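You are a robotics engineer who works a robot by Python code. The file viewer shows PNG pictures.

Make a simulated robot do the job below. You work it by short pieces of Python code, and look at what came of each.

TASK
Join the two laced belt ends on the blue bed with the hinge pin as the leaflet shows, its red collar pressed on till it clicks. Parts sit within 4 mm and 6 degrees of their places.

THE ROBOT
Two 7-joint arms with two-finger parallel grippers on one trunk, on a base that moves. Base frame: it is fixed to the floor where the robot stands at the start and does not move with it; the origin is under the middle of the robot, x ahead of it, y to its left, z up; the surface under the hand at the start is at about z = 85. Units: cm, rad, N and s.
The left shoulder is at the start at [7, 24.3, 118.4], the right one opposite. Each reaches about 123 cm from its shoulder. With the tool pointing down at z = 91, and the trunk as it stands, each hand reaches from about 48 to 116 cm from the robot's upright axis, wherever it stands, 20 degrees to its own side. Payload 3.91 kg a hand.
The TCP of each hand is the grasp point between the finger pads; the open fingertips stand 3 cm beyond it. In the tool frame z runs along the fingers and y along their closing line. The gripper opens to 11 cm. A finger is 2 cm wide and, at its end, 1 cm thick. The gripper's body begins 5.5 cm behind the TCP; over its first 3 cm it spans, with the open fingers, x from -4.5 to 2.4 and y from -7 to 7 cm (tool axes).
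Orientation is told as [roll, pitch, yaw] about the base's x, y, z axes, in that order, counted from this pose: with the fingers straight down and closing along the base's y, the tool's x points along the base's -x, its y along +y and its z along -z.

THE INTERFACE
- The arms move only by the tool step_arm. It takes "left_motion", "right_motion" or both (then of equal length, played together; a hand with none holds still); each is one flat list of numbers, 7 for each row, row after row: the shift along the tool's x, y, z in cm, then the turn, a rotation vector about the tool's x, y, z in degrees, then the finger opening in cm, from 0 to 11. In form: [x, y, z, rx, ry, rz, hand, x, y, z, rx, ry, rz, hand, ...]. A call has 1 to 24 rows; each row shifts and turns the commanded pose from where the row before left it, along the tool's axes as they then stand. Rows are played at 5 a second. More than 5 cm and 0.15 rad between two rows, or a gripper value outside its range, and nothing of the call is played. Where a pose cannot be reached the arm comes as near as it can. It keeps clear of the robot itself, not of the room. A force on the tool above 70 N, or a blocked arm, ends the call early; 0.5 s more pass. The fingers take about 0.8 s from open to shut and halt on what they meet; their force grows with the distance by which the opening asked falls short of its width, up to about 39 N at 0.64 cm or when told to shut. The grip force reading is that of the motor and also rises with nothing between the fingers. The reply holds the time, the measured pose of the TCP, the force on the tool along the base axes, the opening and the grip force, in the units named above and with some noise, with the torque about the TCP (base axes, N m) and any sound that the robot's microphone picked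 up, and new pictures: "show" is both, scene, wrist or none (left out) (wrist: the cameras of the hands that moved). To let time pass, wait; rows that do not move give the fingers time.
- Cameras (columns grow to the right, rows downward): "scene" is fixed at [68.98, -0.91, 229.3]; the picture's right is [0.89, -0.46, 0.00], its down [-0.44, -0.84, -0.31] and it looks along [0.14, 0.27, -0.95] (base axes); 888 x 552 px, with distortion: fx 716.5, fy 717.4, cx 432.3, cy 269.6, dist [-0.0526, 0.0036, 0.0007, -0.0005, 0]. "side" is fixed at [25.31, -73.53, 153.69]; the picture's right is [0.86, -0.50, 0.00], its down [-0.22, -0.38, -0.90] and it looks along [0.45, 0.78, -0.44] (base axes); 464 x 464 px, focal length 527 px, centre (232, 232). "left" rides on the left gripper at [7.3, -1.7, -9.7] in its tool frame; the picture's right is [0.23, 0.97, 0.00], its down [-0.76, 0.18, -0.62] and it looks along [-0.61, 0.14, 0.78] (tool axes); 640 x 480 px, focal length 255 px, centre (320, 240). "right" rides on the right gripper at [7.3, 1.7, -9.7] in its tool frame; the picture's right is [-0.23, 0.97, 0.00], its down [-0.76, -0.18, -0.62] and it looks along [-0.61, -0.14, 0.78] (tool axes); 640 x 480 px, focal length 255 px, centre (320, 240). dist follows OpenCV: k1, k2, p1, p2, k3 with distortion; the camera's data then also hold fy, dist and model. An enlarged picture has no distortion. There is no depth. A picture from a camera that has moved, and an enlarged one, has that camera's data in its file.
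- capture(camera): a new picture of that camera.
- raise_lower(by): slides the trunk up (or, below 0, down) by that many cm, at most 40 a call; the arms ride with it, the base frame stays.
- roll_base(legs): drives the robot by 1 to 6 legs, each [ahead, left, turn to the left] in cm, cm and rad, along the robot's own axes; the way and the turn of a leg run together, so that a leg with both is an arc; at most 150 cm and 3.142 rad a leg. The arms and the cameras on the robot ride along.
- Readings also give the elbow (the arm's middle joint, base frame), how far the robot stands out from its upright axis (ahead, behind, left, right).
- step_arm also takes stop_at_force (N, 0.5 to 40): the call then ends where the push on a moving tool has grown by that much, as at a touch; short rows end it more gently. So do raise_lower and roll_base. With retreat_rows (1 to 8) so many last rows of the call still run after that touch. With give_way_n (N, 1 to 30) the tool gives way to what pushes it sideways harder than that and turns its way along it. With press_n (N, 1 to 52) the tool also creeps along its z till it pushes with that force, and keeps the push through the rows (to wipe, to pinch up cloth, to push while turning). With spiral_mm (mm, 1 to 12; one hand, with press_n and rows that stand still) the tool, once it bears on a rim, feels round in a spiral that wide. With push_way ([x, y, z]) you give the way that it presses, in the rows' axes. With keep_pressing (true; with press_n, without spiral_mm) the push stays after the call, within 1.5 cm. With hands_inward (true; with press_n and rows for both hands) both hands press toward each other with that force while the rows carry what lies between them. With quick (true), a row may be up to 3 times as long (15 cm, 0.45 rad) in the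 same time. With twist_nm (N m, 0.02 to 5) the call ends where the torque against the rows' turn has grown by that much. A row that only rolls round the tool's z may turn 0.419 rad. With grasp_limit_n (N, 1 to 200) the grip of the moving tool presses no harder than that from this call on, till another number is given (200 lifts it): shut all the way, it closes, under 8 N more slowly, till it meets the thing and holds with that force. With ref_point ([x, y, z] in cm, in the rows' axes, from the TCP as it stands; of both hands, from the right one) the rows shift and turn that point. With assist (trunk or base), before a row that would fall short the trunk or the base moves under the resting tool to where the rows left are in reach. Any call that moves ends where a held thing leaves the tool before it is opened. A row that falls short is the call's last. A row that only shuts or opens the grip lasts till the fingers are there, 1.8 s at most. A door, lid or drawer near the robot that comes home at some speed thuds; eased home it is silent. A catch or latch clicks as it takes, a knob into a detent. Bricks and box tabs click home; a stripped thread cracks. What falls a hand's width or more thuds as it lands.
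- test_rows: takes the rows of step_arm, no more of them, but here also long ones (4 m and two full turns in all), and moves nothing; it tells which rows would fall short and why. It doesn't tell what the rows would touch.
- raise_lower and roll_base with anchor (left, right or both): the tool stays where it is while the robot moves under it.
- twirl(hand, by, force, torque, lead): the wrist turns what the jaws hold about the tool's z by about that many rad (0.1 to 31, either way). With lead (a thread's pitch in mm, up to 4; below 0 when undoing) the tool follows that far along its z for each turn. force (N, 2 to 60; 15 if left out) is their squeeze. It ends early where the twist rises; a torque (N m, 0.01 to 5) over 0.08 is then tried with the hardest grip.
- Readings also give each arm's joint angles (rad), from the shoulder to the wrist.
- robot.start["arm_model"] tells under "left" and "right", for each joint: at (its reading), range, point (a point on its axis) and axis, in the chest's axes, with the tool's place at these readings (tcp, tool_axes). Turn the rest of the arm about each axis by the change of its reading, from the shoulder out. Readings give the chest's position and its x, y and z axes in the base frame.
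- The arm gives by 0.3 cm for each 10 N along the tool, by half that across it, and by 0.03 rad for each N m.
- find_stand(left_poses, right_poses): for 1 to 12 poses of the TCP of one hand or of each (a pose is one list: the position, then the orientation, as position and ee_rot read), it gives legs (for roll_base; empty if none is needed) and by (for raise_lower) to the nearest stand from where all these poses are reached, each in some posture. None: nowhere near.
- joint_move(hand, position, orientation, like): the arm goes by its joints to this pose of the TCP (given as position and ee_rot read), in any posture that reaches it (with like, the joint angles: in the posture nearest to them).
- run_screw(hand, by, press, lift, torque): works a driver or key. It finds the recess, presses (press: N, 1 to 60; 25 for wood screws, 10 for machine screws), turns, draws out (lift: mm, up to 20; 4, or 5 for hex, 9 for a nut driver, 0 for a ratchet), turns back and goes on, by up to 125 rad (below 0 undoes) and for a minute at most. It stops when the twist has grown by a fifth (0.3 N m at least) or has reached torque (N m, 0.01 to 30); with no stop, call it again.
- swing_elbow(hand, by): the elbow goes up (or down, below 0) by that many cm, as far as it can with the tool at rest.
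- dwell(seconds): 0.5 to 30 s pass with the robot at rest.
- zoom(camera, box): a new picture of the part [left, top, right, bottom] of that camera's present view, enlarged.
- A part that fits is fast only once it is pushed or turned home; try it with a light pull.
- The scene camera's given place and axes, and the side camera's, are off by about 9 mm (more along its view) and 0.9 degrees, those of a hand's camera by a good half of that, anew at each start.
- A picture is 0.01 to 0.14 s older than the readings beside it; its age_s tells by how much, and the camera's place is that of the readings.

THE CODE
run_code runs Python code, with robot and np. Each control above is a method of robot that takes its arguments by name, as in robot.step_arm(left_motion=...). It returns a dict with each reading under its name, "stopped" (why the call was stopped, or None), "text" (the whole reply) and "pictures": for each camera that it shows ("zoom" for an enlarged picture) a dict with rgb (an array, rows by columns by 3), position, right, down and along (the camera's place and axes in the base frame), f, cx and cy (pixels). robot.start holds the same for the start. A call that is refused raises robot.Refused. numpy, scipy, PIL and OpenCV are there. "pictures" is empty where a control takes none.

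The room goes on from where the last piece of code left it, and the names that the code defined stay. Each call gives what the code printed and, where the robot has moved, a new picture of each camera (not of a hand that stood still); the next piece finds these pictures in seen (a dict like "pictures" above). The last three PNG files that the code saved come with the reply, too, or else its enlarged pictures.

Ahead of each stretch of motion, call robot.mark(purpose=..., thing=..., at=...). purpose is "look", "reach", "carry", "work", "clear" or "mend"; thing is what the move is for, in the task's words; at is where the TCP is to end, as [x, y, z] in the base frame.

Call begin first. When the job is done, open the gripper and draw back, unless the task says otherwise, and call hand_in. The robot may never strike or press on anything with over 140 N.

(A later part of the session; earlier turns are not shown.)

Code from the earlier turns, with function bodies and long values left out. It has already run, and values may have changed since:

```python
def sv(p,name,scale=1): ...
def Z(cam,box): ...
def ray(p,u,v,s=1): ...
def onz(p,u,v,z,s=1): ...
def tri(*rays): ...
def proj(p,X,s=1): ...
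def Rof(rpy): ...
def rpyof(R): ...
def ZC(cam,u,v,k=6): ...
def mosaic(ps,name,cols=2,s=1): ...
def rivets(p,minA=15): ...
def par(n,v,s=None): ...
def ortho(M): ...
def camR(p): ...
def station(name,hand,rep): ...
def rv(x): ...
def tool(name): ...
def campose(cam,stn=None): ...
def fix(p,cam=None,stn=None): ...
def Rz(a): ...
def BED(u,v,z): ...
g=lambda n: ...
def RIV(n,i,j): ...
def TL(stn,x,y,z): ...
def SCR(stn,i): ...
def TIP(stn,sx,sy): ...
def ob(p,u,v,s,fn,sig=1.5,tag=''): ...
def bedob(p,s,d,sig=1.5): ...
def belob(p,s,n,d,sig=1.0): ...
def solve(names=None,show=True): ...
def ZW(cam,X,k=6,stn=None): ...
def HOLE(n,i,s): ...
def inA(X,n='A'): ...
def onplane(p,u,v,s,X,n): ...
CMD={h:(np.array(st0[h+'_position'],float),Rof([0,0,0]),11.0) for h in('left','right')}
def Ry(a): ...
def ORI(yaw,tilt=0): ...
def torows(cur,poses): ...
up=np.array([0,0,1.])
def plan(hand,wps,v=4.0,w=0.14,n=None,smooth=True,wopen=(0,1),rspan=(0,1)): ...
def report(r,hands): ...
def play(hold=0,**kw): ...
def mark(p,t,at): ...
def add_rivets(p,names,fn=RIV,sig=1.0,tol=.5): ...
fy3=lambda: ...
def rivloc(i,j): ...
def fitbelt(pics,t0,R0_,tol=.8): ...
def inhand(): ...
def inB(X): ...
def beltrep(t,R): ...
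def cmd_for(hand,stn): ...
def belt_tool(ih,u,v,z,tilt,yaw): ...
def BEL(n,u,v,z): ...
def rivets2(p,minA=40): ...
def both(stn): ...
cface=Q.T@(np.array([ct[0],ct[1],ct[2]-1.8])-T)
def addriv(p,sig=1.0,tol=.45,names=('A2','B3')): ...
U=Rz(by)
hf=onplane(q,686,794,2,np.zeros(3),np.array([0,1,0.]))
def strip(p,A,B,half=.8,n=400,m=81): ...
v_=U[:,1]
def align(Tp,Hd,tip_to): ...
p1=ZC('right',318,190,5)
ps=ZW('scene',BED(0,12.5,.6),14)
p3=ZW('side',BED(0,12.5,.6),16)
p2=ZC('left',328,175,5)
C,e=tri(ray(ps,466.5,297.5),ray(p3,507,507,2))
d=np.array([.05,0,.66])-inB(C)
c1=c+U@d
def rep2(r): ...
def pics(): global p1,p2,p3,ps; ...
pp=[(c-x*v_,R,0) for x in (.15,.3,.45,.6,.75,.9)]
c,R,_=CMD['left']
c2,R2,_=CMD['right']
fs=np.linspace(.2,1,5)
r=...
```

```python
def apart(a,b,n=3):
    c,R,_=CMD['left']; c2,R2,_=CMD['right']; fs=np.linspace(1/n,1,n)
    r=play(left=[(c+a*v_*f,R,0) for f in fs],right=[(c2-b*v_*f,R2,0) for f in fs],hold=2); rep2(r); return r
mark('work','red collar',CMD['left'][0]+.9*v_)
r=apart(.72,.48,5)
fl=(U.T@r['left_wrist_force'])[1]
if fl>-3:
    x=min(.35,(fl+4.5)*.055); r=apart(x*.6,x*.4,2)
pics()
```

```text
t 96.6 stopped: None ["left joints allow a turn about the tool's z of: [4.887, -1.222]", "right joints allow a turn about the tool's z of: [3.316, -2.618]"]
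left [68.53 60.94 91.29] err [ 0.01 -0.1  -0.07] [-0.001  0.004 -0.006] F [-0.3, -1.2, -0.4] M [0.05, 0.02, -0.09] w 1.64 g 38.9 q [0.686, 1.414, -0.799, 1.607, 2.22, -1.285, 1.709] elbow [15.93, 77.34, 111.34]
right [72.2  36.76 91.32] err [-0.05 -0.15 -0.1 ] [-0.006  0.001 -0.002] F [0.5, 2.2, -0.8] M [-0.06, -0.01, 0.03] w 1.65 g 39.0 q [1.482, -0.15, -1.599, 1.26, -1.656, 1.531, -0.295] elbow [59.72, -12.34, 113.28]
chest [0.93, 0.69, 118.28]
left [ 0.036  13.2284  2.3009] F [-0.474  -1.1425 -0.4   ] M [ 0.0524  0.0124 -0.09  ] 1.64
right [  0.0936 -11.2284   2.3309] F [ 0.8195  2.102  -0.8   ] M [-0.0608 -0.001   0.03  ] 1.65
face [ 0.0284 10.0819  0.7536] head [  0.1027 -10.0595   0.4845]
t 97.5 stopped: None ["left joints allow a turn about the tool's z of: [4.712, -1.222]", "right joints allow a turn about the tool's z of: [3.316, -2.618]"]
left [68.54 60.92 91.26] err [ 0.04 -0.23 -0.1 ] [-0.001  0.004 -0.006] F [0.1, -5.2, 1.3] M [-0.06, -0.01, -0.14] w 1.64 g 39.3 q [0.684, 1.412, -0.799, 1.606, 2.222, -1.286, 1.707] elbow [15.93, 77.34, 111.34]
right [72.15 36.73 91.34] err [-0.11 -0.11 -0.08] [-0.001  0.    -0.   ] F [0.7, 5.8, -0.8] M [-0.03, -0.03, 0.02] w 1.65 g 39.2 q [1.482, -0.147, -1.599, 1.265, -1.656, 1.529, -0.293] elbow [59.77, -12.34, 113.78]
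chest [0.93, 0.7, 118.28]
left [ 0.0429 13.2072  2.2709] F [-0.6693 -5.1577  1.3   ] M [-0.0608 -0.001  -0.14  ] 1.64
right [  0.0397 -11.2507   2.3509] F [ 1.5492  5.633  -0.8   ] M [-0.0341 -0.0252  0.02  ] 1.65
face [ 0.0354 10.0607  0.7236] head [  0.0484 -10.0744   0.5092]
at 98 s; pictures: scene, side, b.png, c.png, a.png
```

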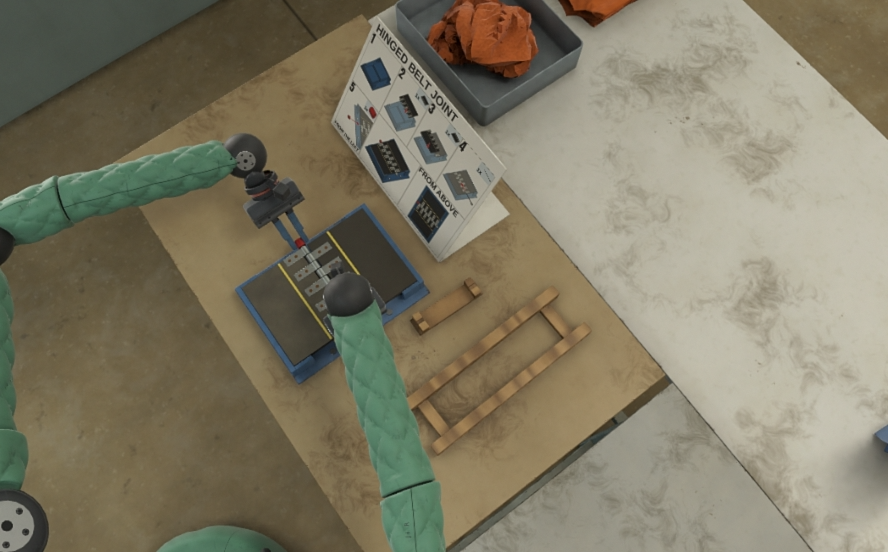

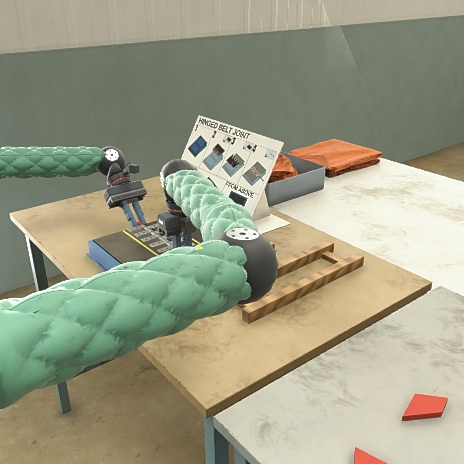

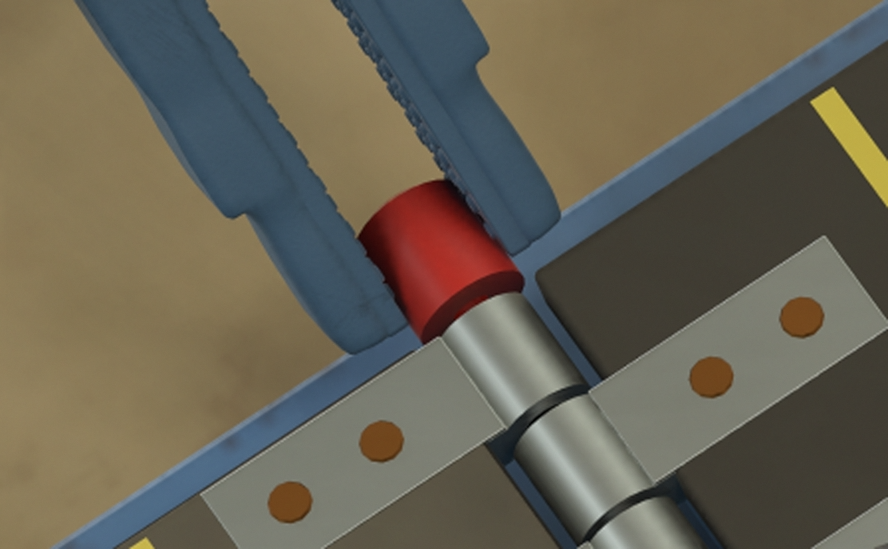

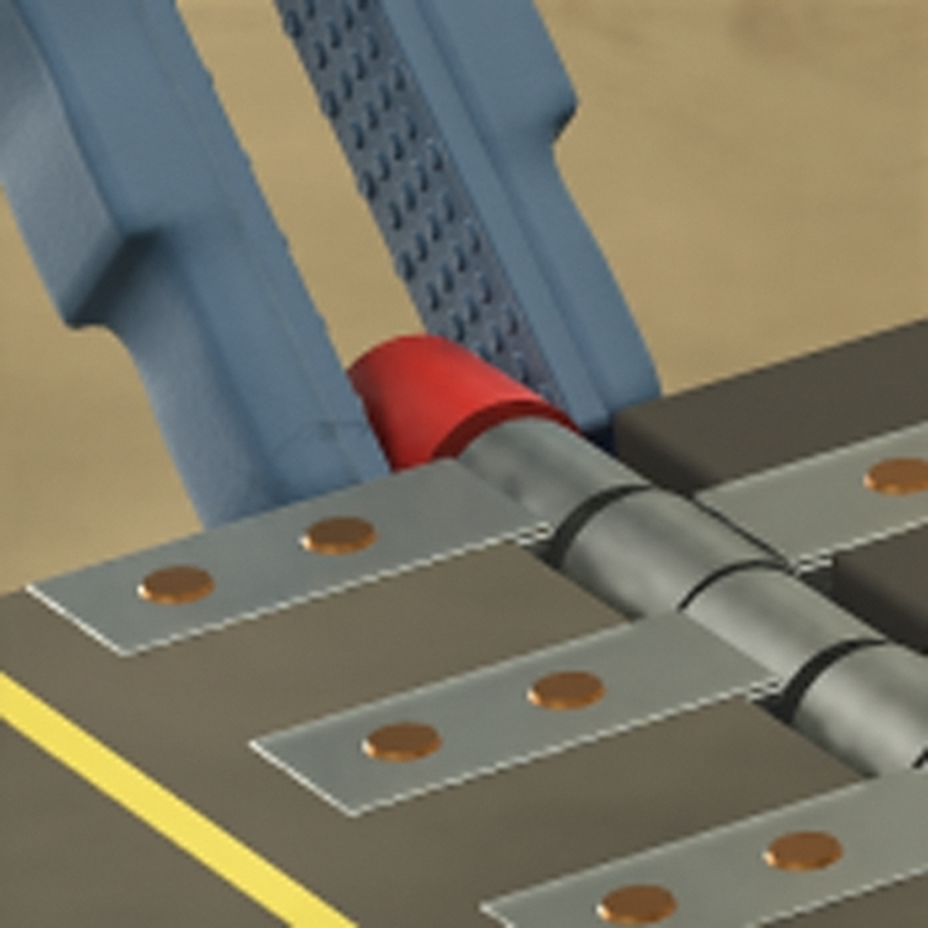

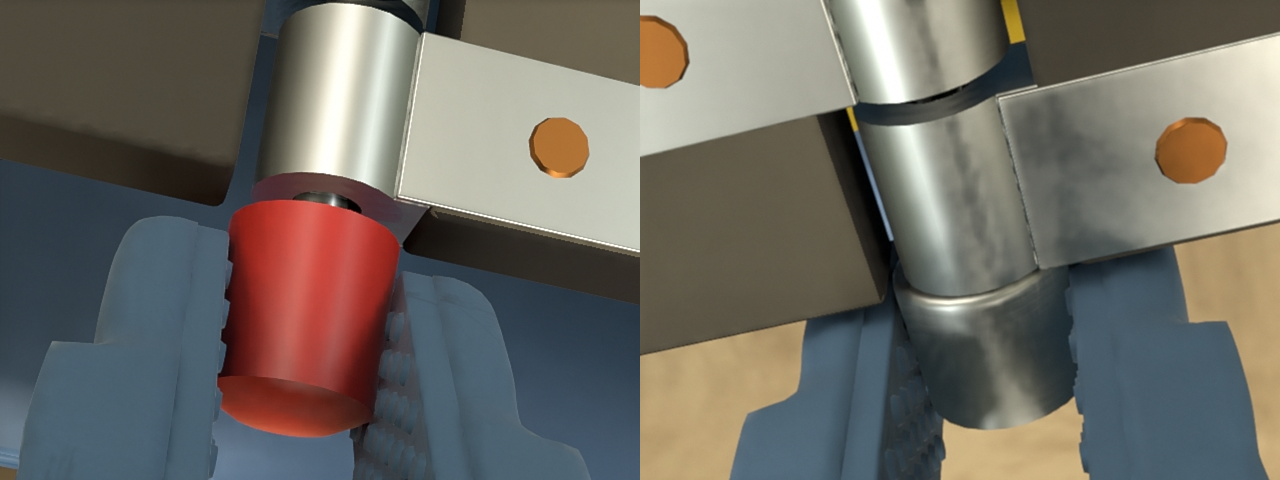

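```python
c,R,_=CMD['left']; c2,R2,_=CMD['right']
eL=c+6*v_+11*up; eR=c2-12*v_+12*up
mark('clear','red collar and hinge pin',eR)
r=play(left=[(c-.1*v_,R,4.5),(c-.1*v_,R,4.5)],right=[(c2+.08*v_,R2,4.5),(c2+.08*v_,R2,4.5)])
if r['left_width']>3 and r['right_width']>3:
    r=play(left=plan('left',[(c+2*v_+2*up,),(eL,None,8)],v=3,n=8),right=plan('right',[(c2-2*v_+2*up,),(eR,None,8)],v=3,n=8))
pf=ZW('scene',BED(0,0,.6),3.3); sv(pf,'a.png',1.5)
pg=ZW('side',BED(0,0,.6),4); sv(pg,'b.png',2)
ph_=ZW('scene',BED(0,0,.6),4.8); sv(ph_,'c.png',1.5)
for n in('A2','B3'):
    ds=[]
    for x in rivets2(ph_):
        X=onz(ph_,*x,RIV(n,0,0)[2]); dd,i,j=min((np.linalg.norm(X-RIV(n,i,j)),i,j) for i in range(5) for j in(0,1))
        if dd<.6: ds.append(U.T@(X-RIV(n,i,j)))
    print(n,len(ds),'axis middle in bed frame',inB(BEL(n,-1,0,-.5))+np.mean(ds,0),np.std(ds,0))
```

```text
t 99.3 stopped: None ["left joints allow a turn about the tool's z of: [4.887, -1.222]", "right joints allow a turn about the tool's z of: [3.316, -2.618]"]
left [68.53 60.94 91.34] err [ 0.01 -0.11 -0.02] [-0.006  0.005 -0.008] F [-0.4, 0.1, 0.0] M [0.03, -0.01, 0.0] w 4.48 g 0.1 q [0.686, 1.412, -0.798, 1.604, 2.222, -1.29, 1.707] elbow [16.36, 77.15, 111.37]
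right [72.12 36.65 91.09] err [-0.13 -0.27 -0.33] [-0.004  0.004  0.001] F [0.9, -0.1, -0.1] M [0.02, 0.0, 0.0] w 4.48 g 0.1 q [1.482, -0.147, -1.599, 1.264, -1.656, 1.529, -0.297] elbow [59.78, -12.67, 113.6]
chest [0.92, 0.69, 118.28]
t 101.8 stopped: None ["left joints allow a turn about the tool's z of: [4.887, -1.222]", "right joints allow a turn about the tool's z of: [3.316, -2.618]"]
left [ 67.46  66.97 102.17] err [-0.16 -0.11 -0.19] [-0.003  0.005  0.001] F [0.4, 0.3, 0.2] M [-0.01, 0.0, -0.01] w 8.1 g 0.0 q [0.764, 1.47, -0.717, 1.543, 2.265, -1.466, 1.738] elbow [14.79, 77.81, 114.6]
right [ 73.92  24.77 103.27] err [-0.11 -0.2  -0.15] [-0.006  0.004  0.003] F [-0.8, 0.5, -0.4] M [-0.02, 0.02, 0.02] w 8.06 g 0.0 q [1.595, 0.07, -1.511, 1.475, -1.559, 1.639, -0.304] elbow [61.3, -24.31, 119.91]
chest [1.05, 0.74, 118.31]
A2 8 axis middle in bed frame [ 0.0326 -0.0372  0.6045] [0.002  0.0034 0.    ]
B3 10 axis middle in bed frame [ 0.0058 -0.0018  0.6019] [0.0207 0.0067 0.    ]
at 102 s; pictures: scene, right, left, side, a.png, b.png, c.png
```

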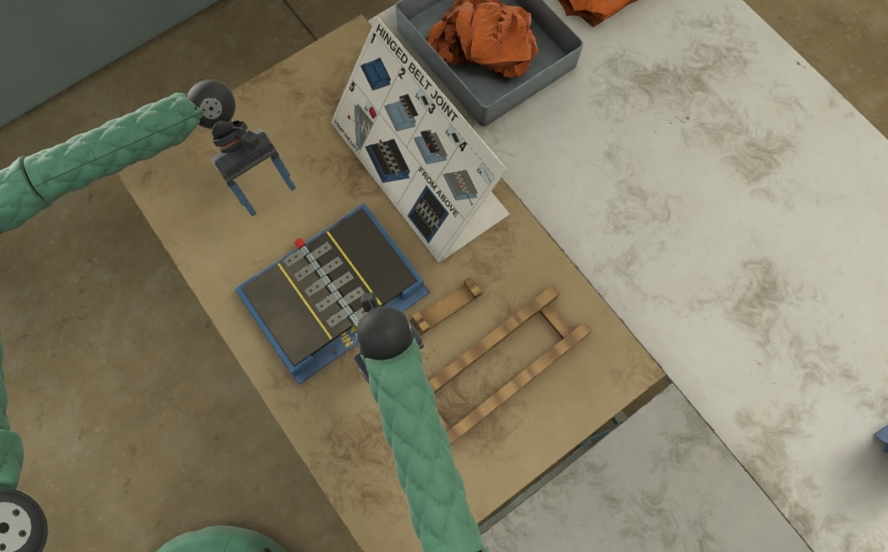

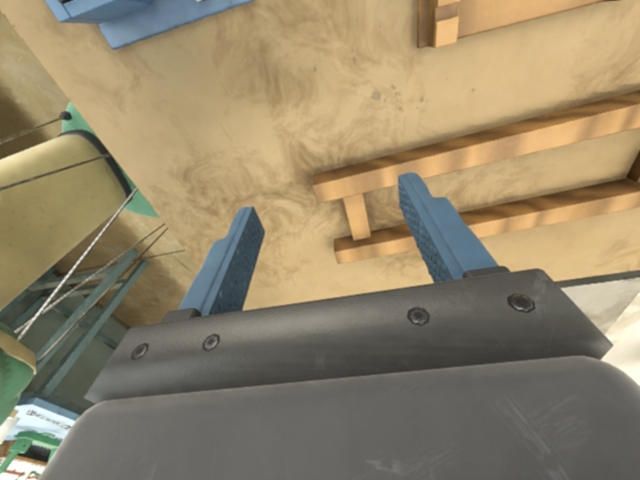

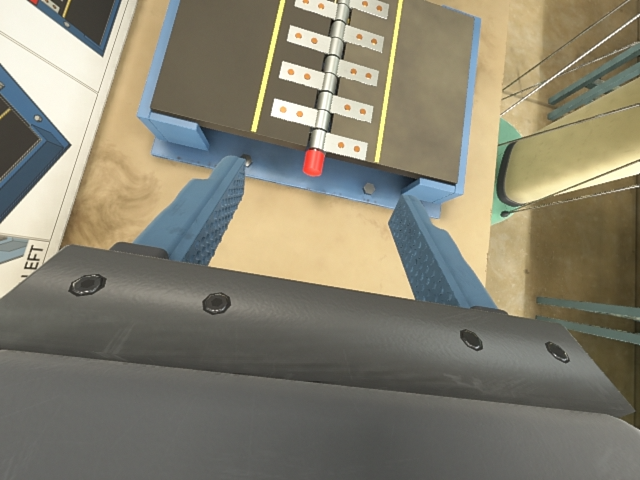

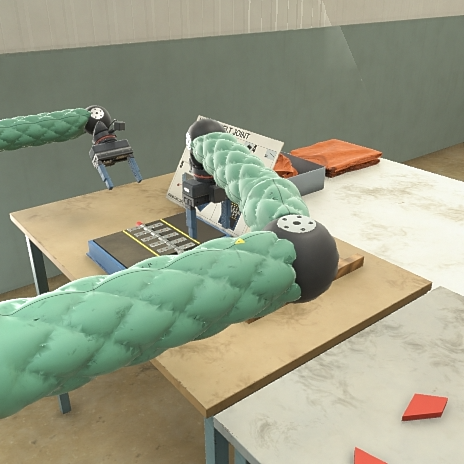

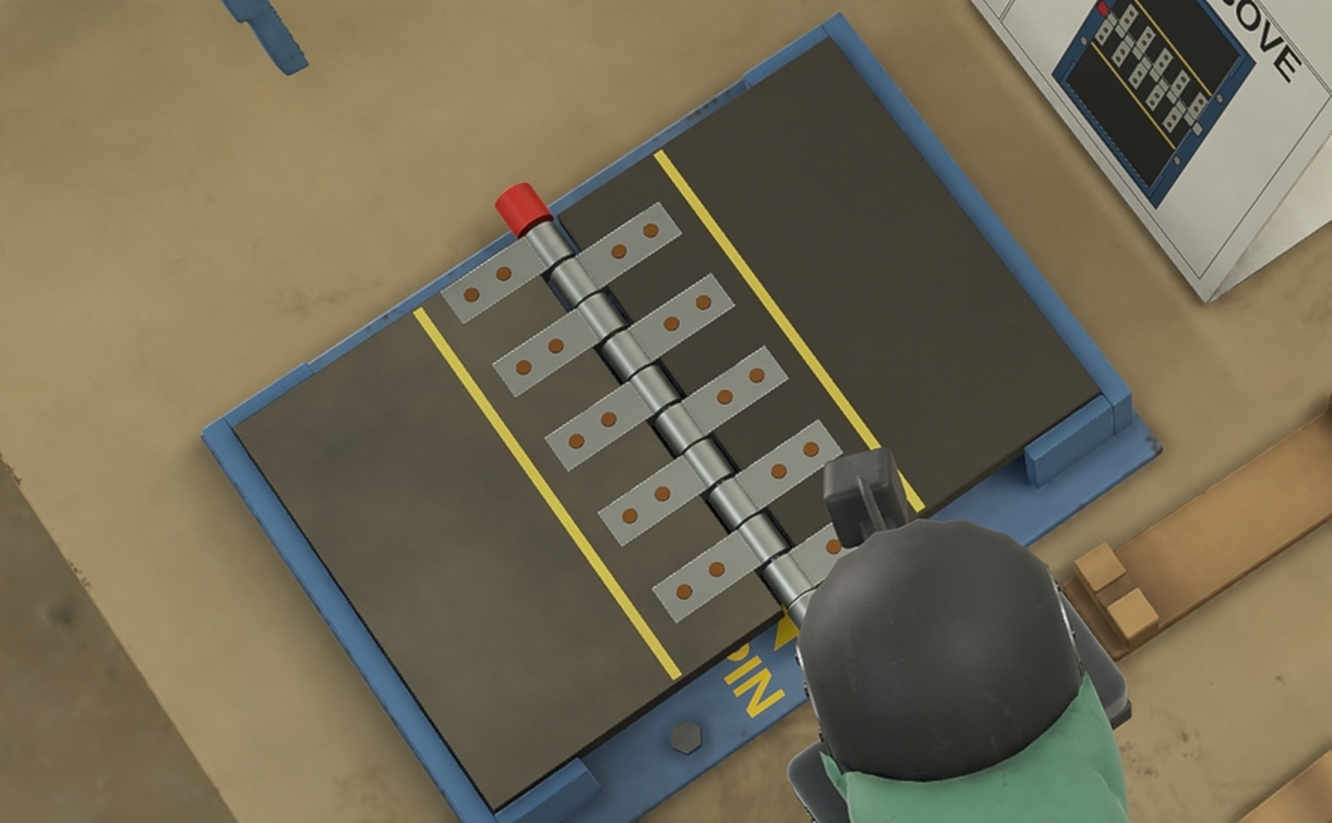

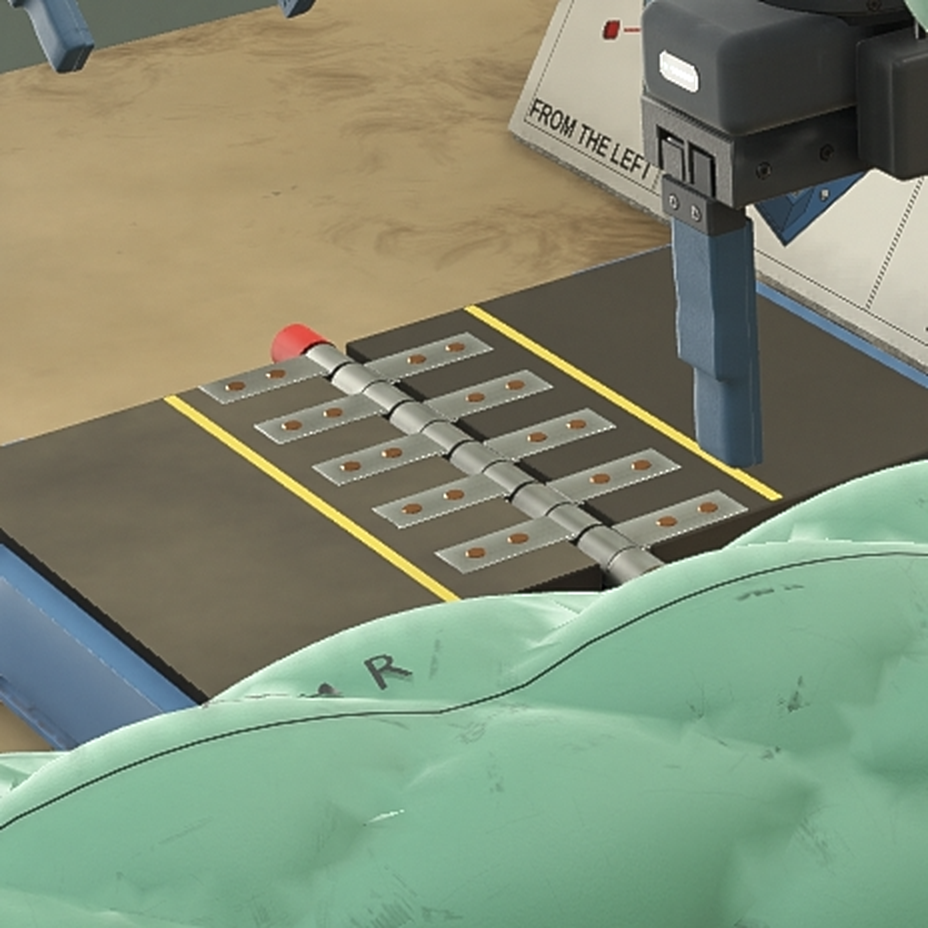

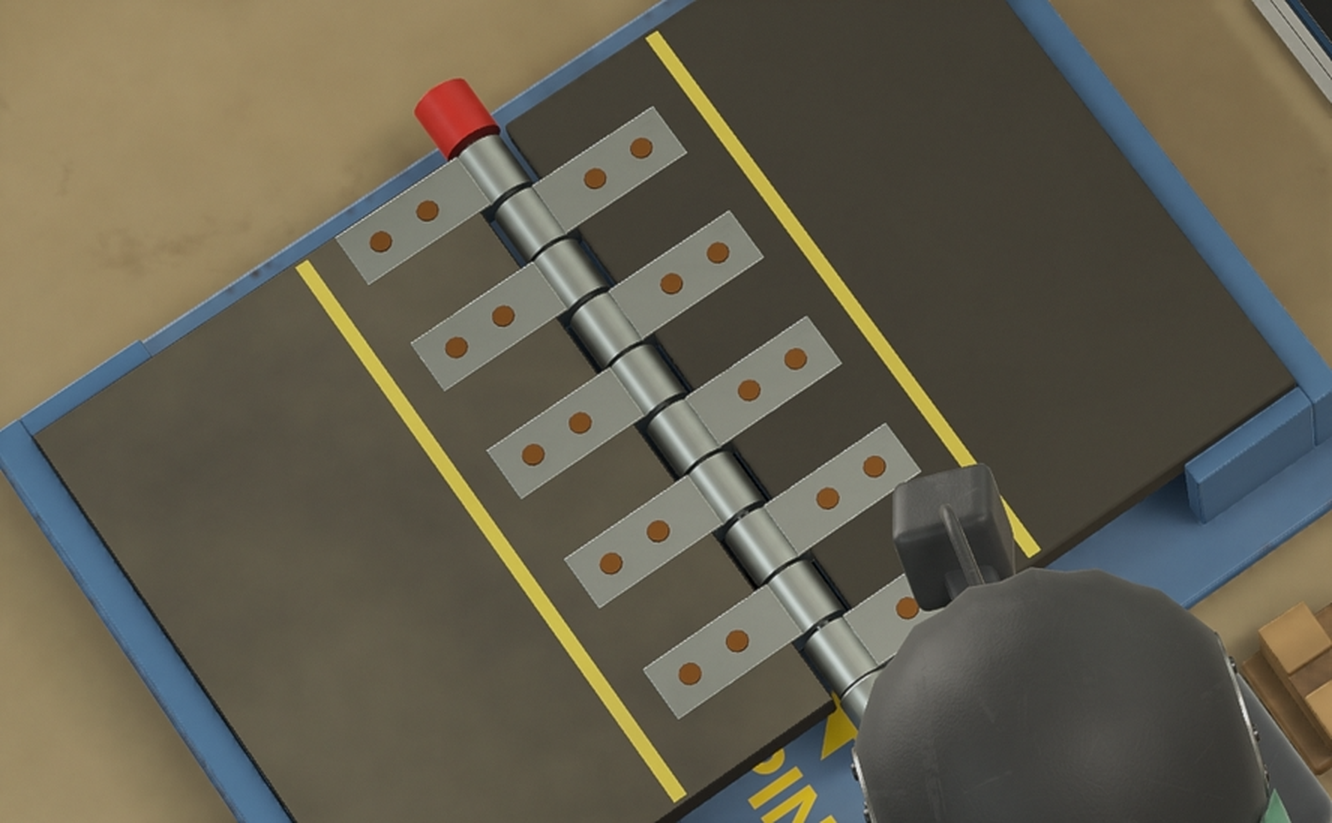

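Request:
hand_in()

```text
Handed in.
```

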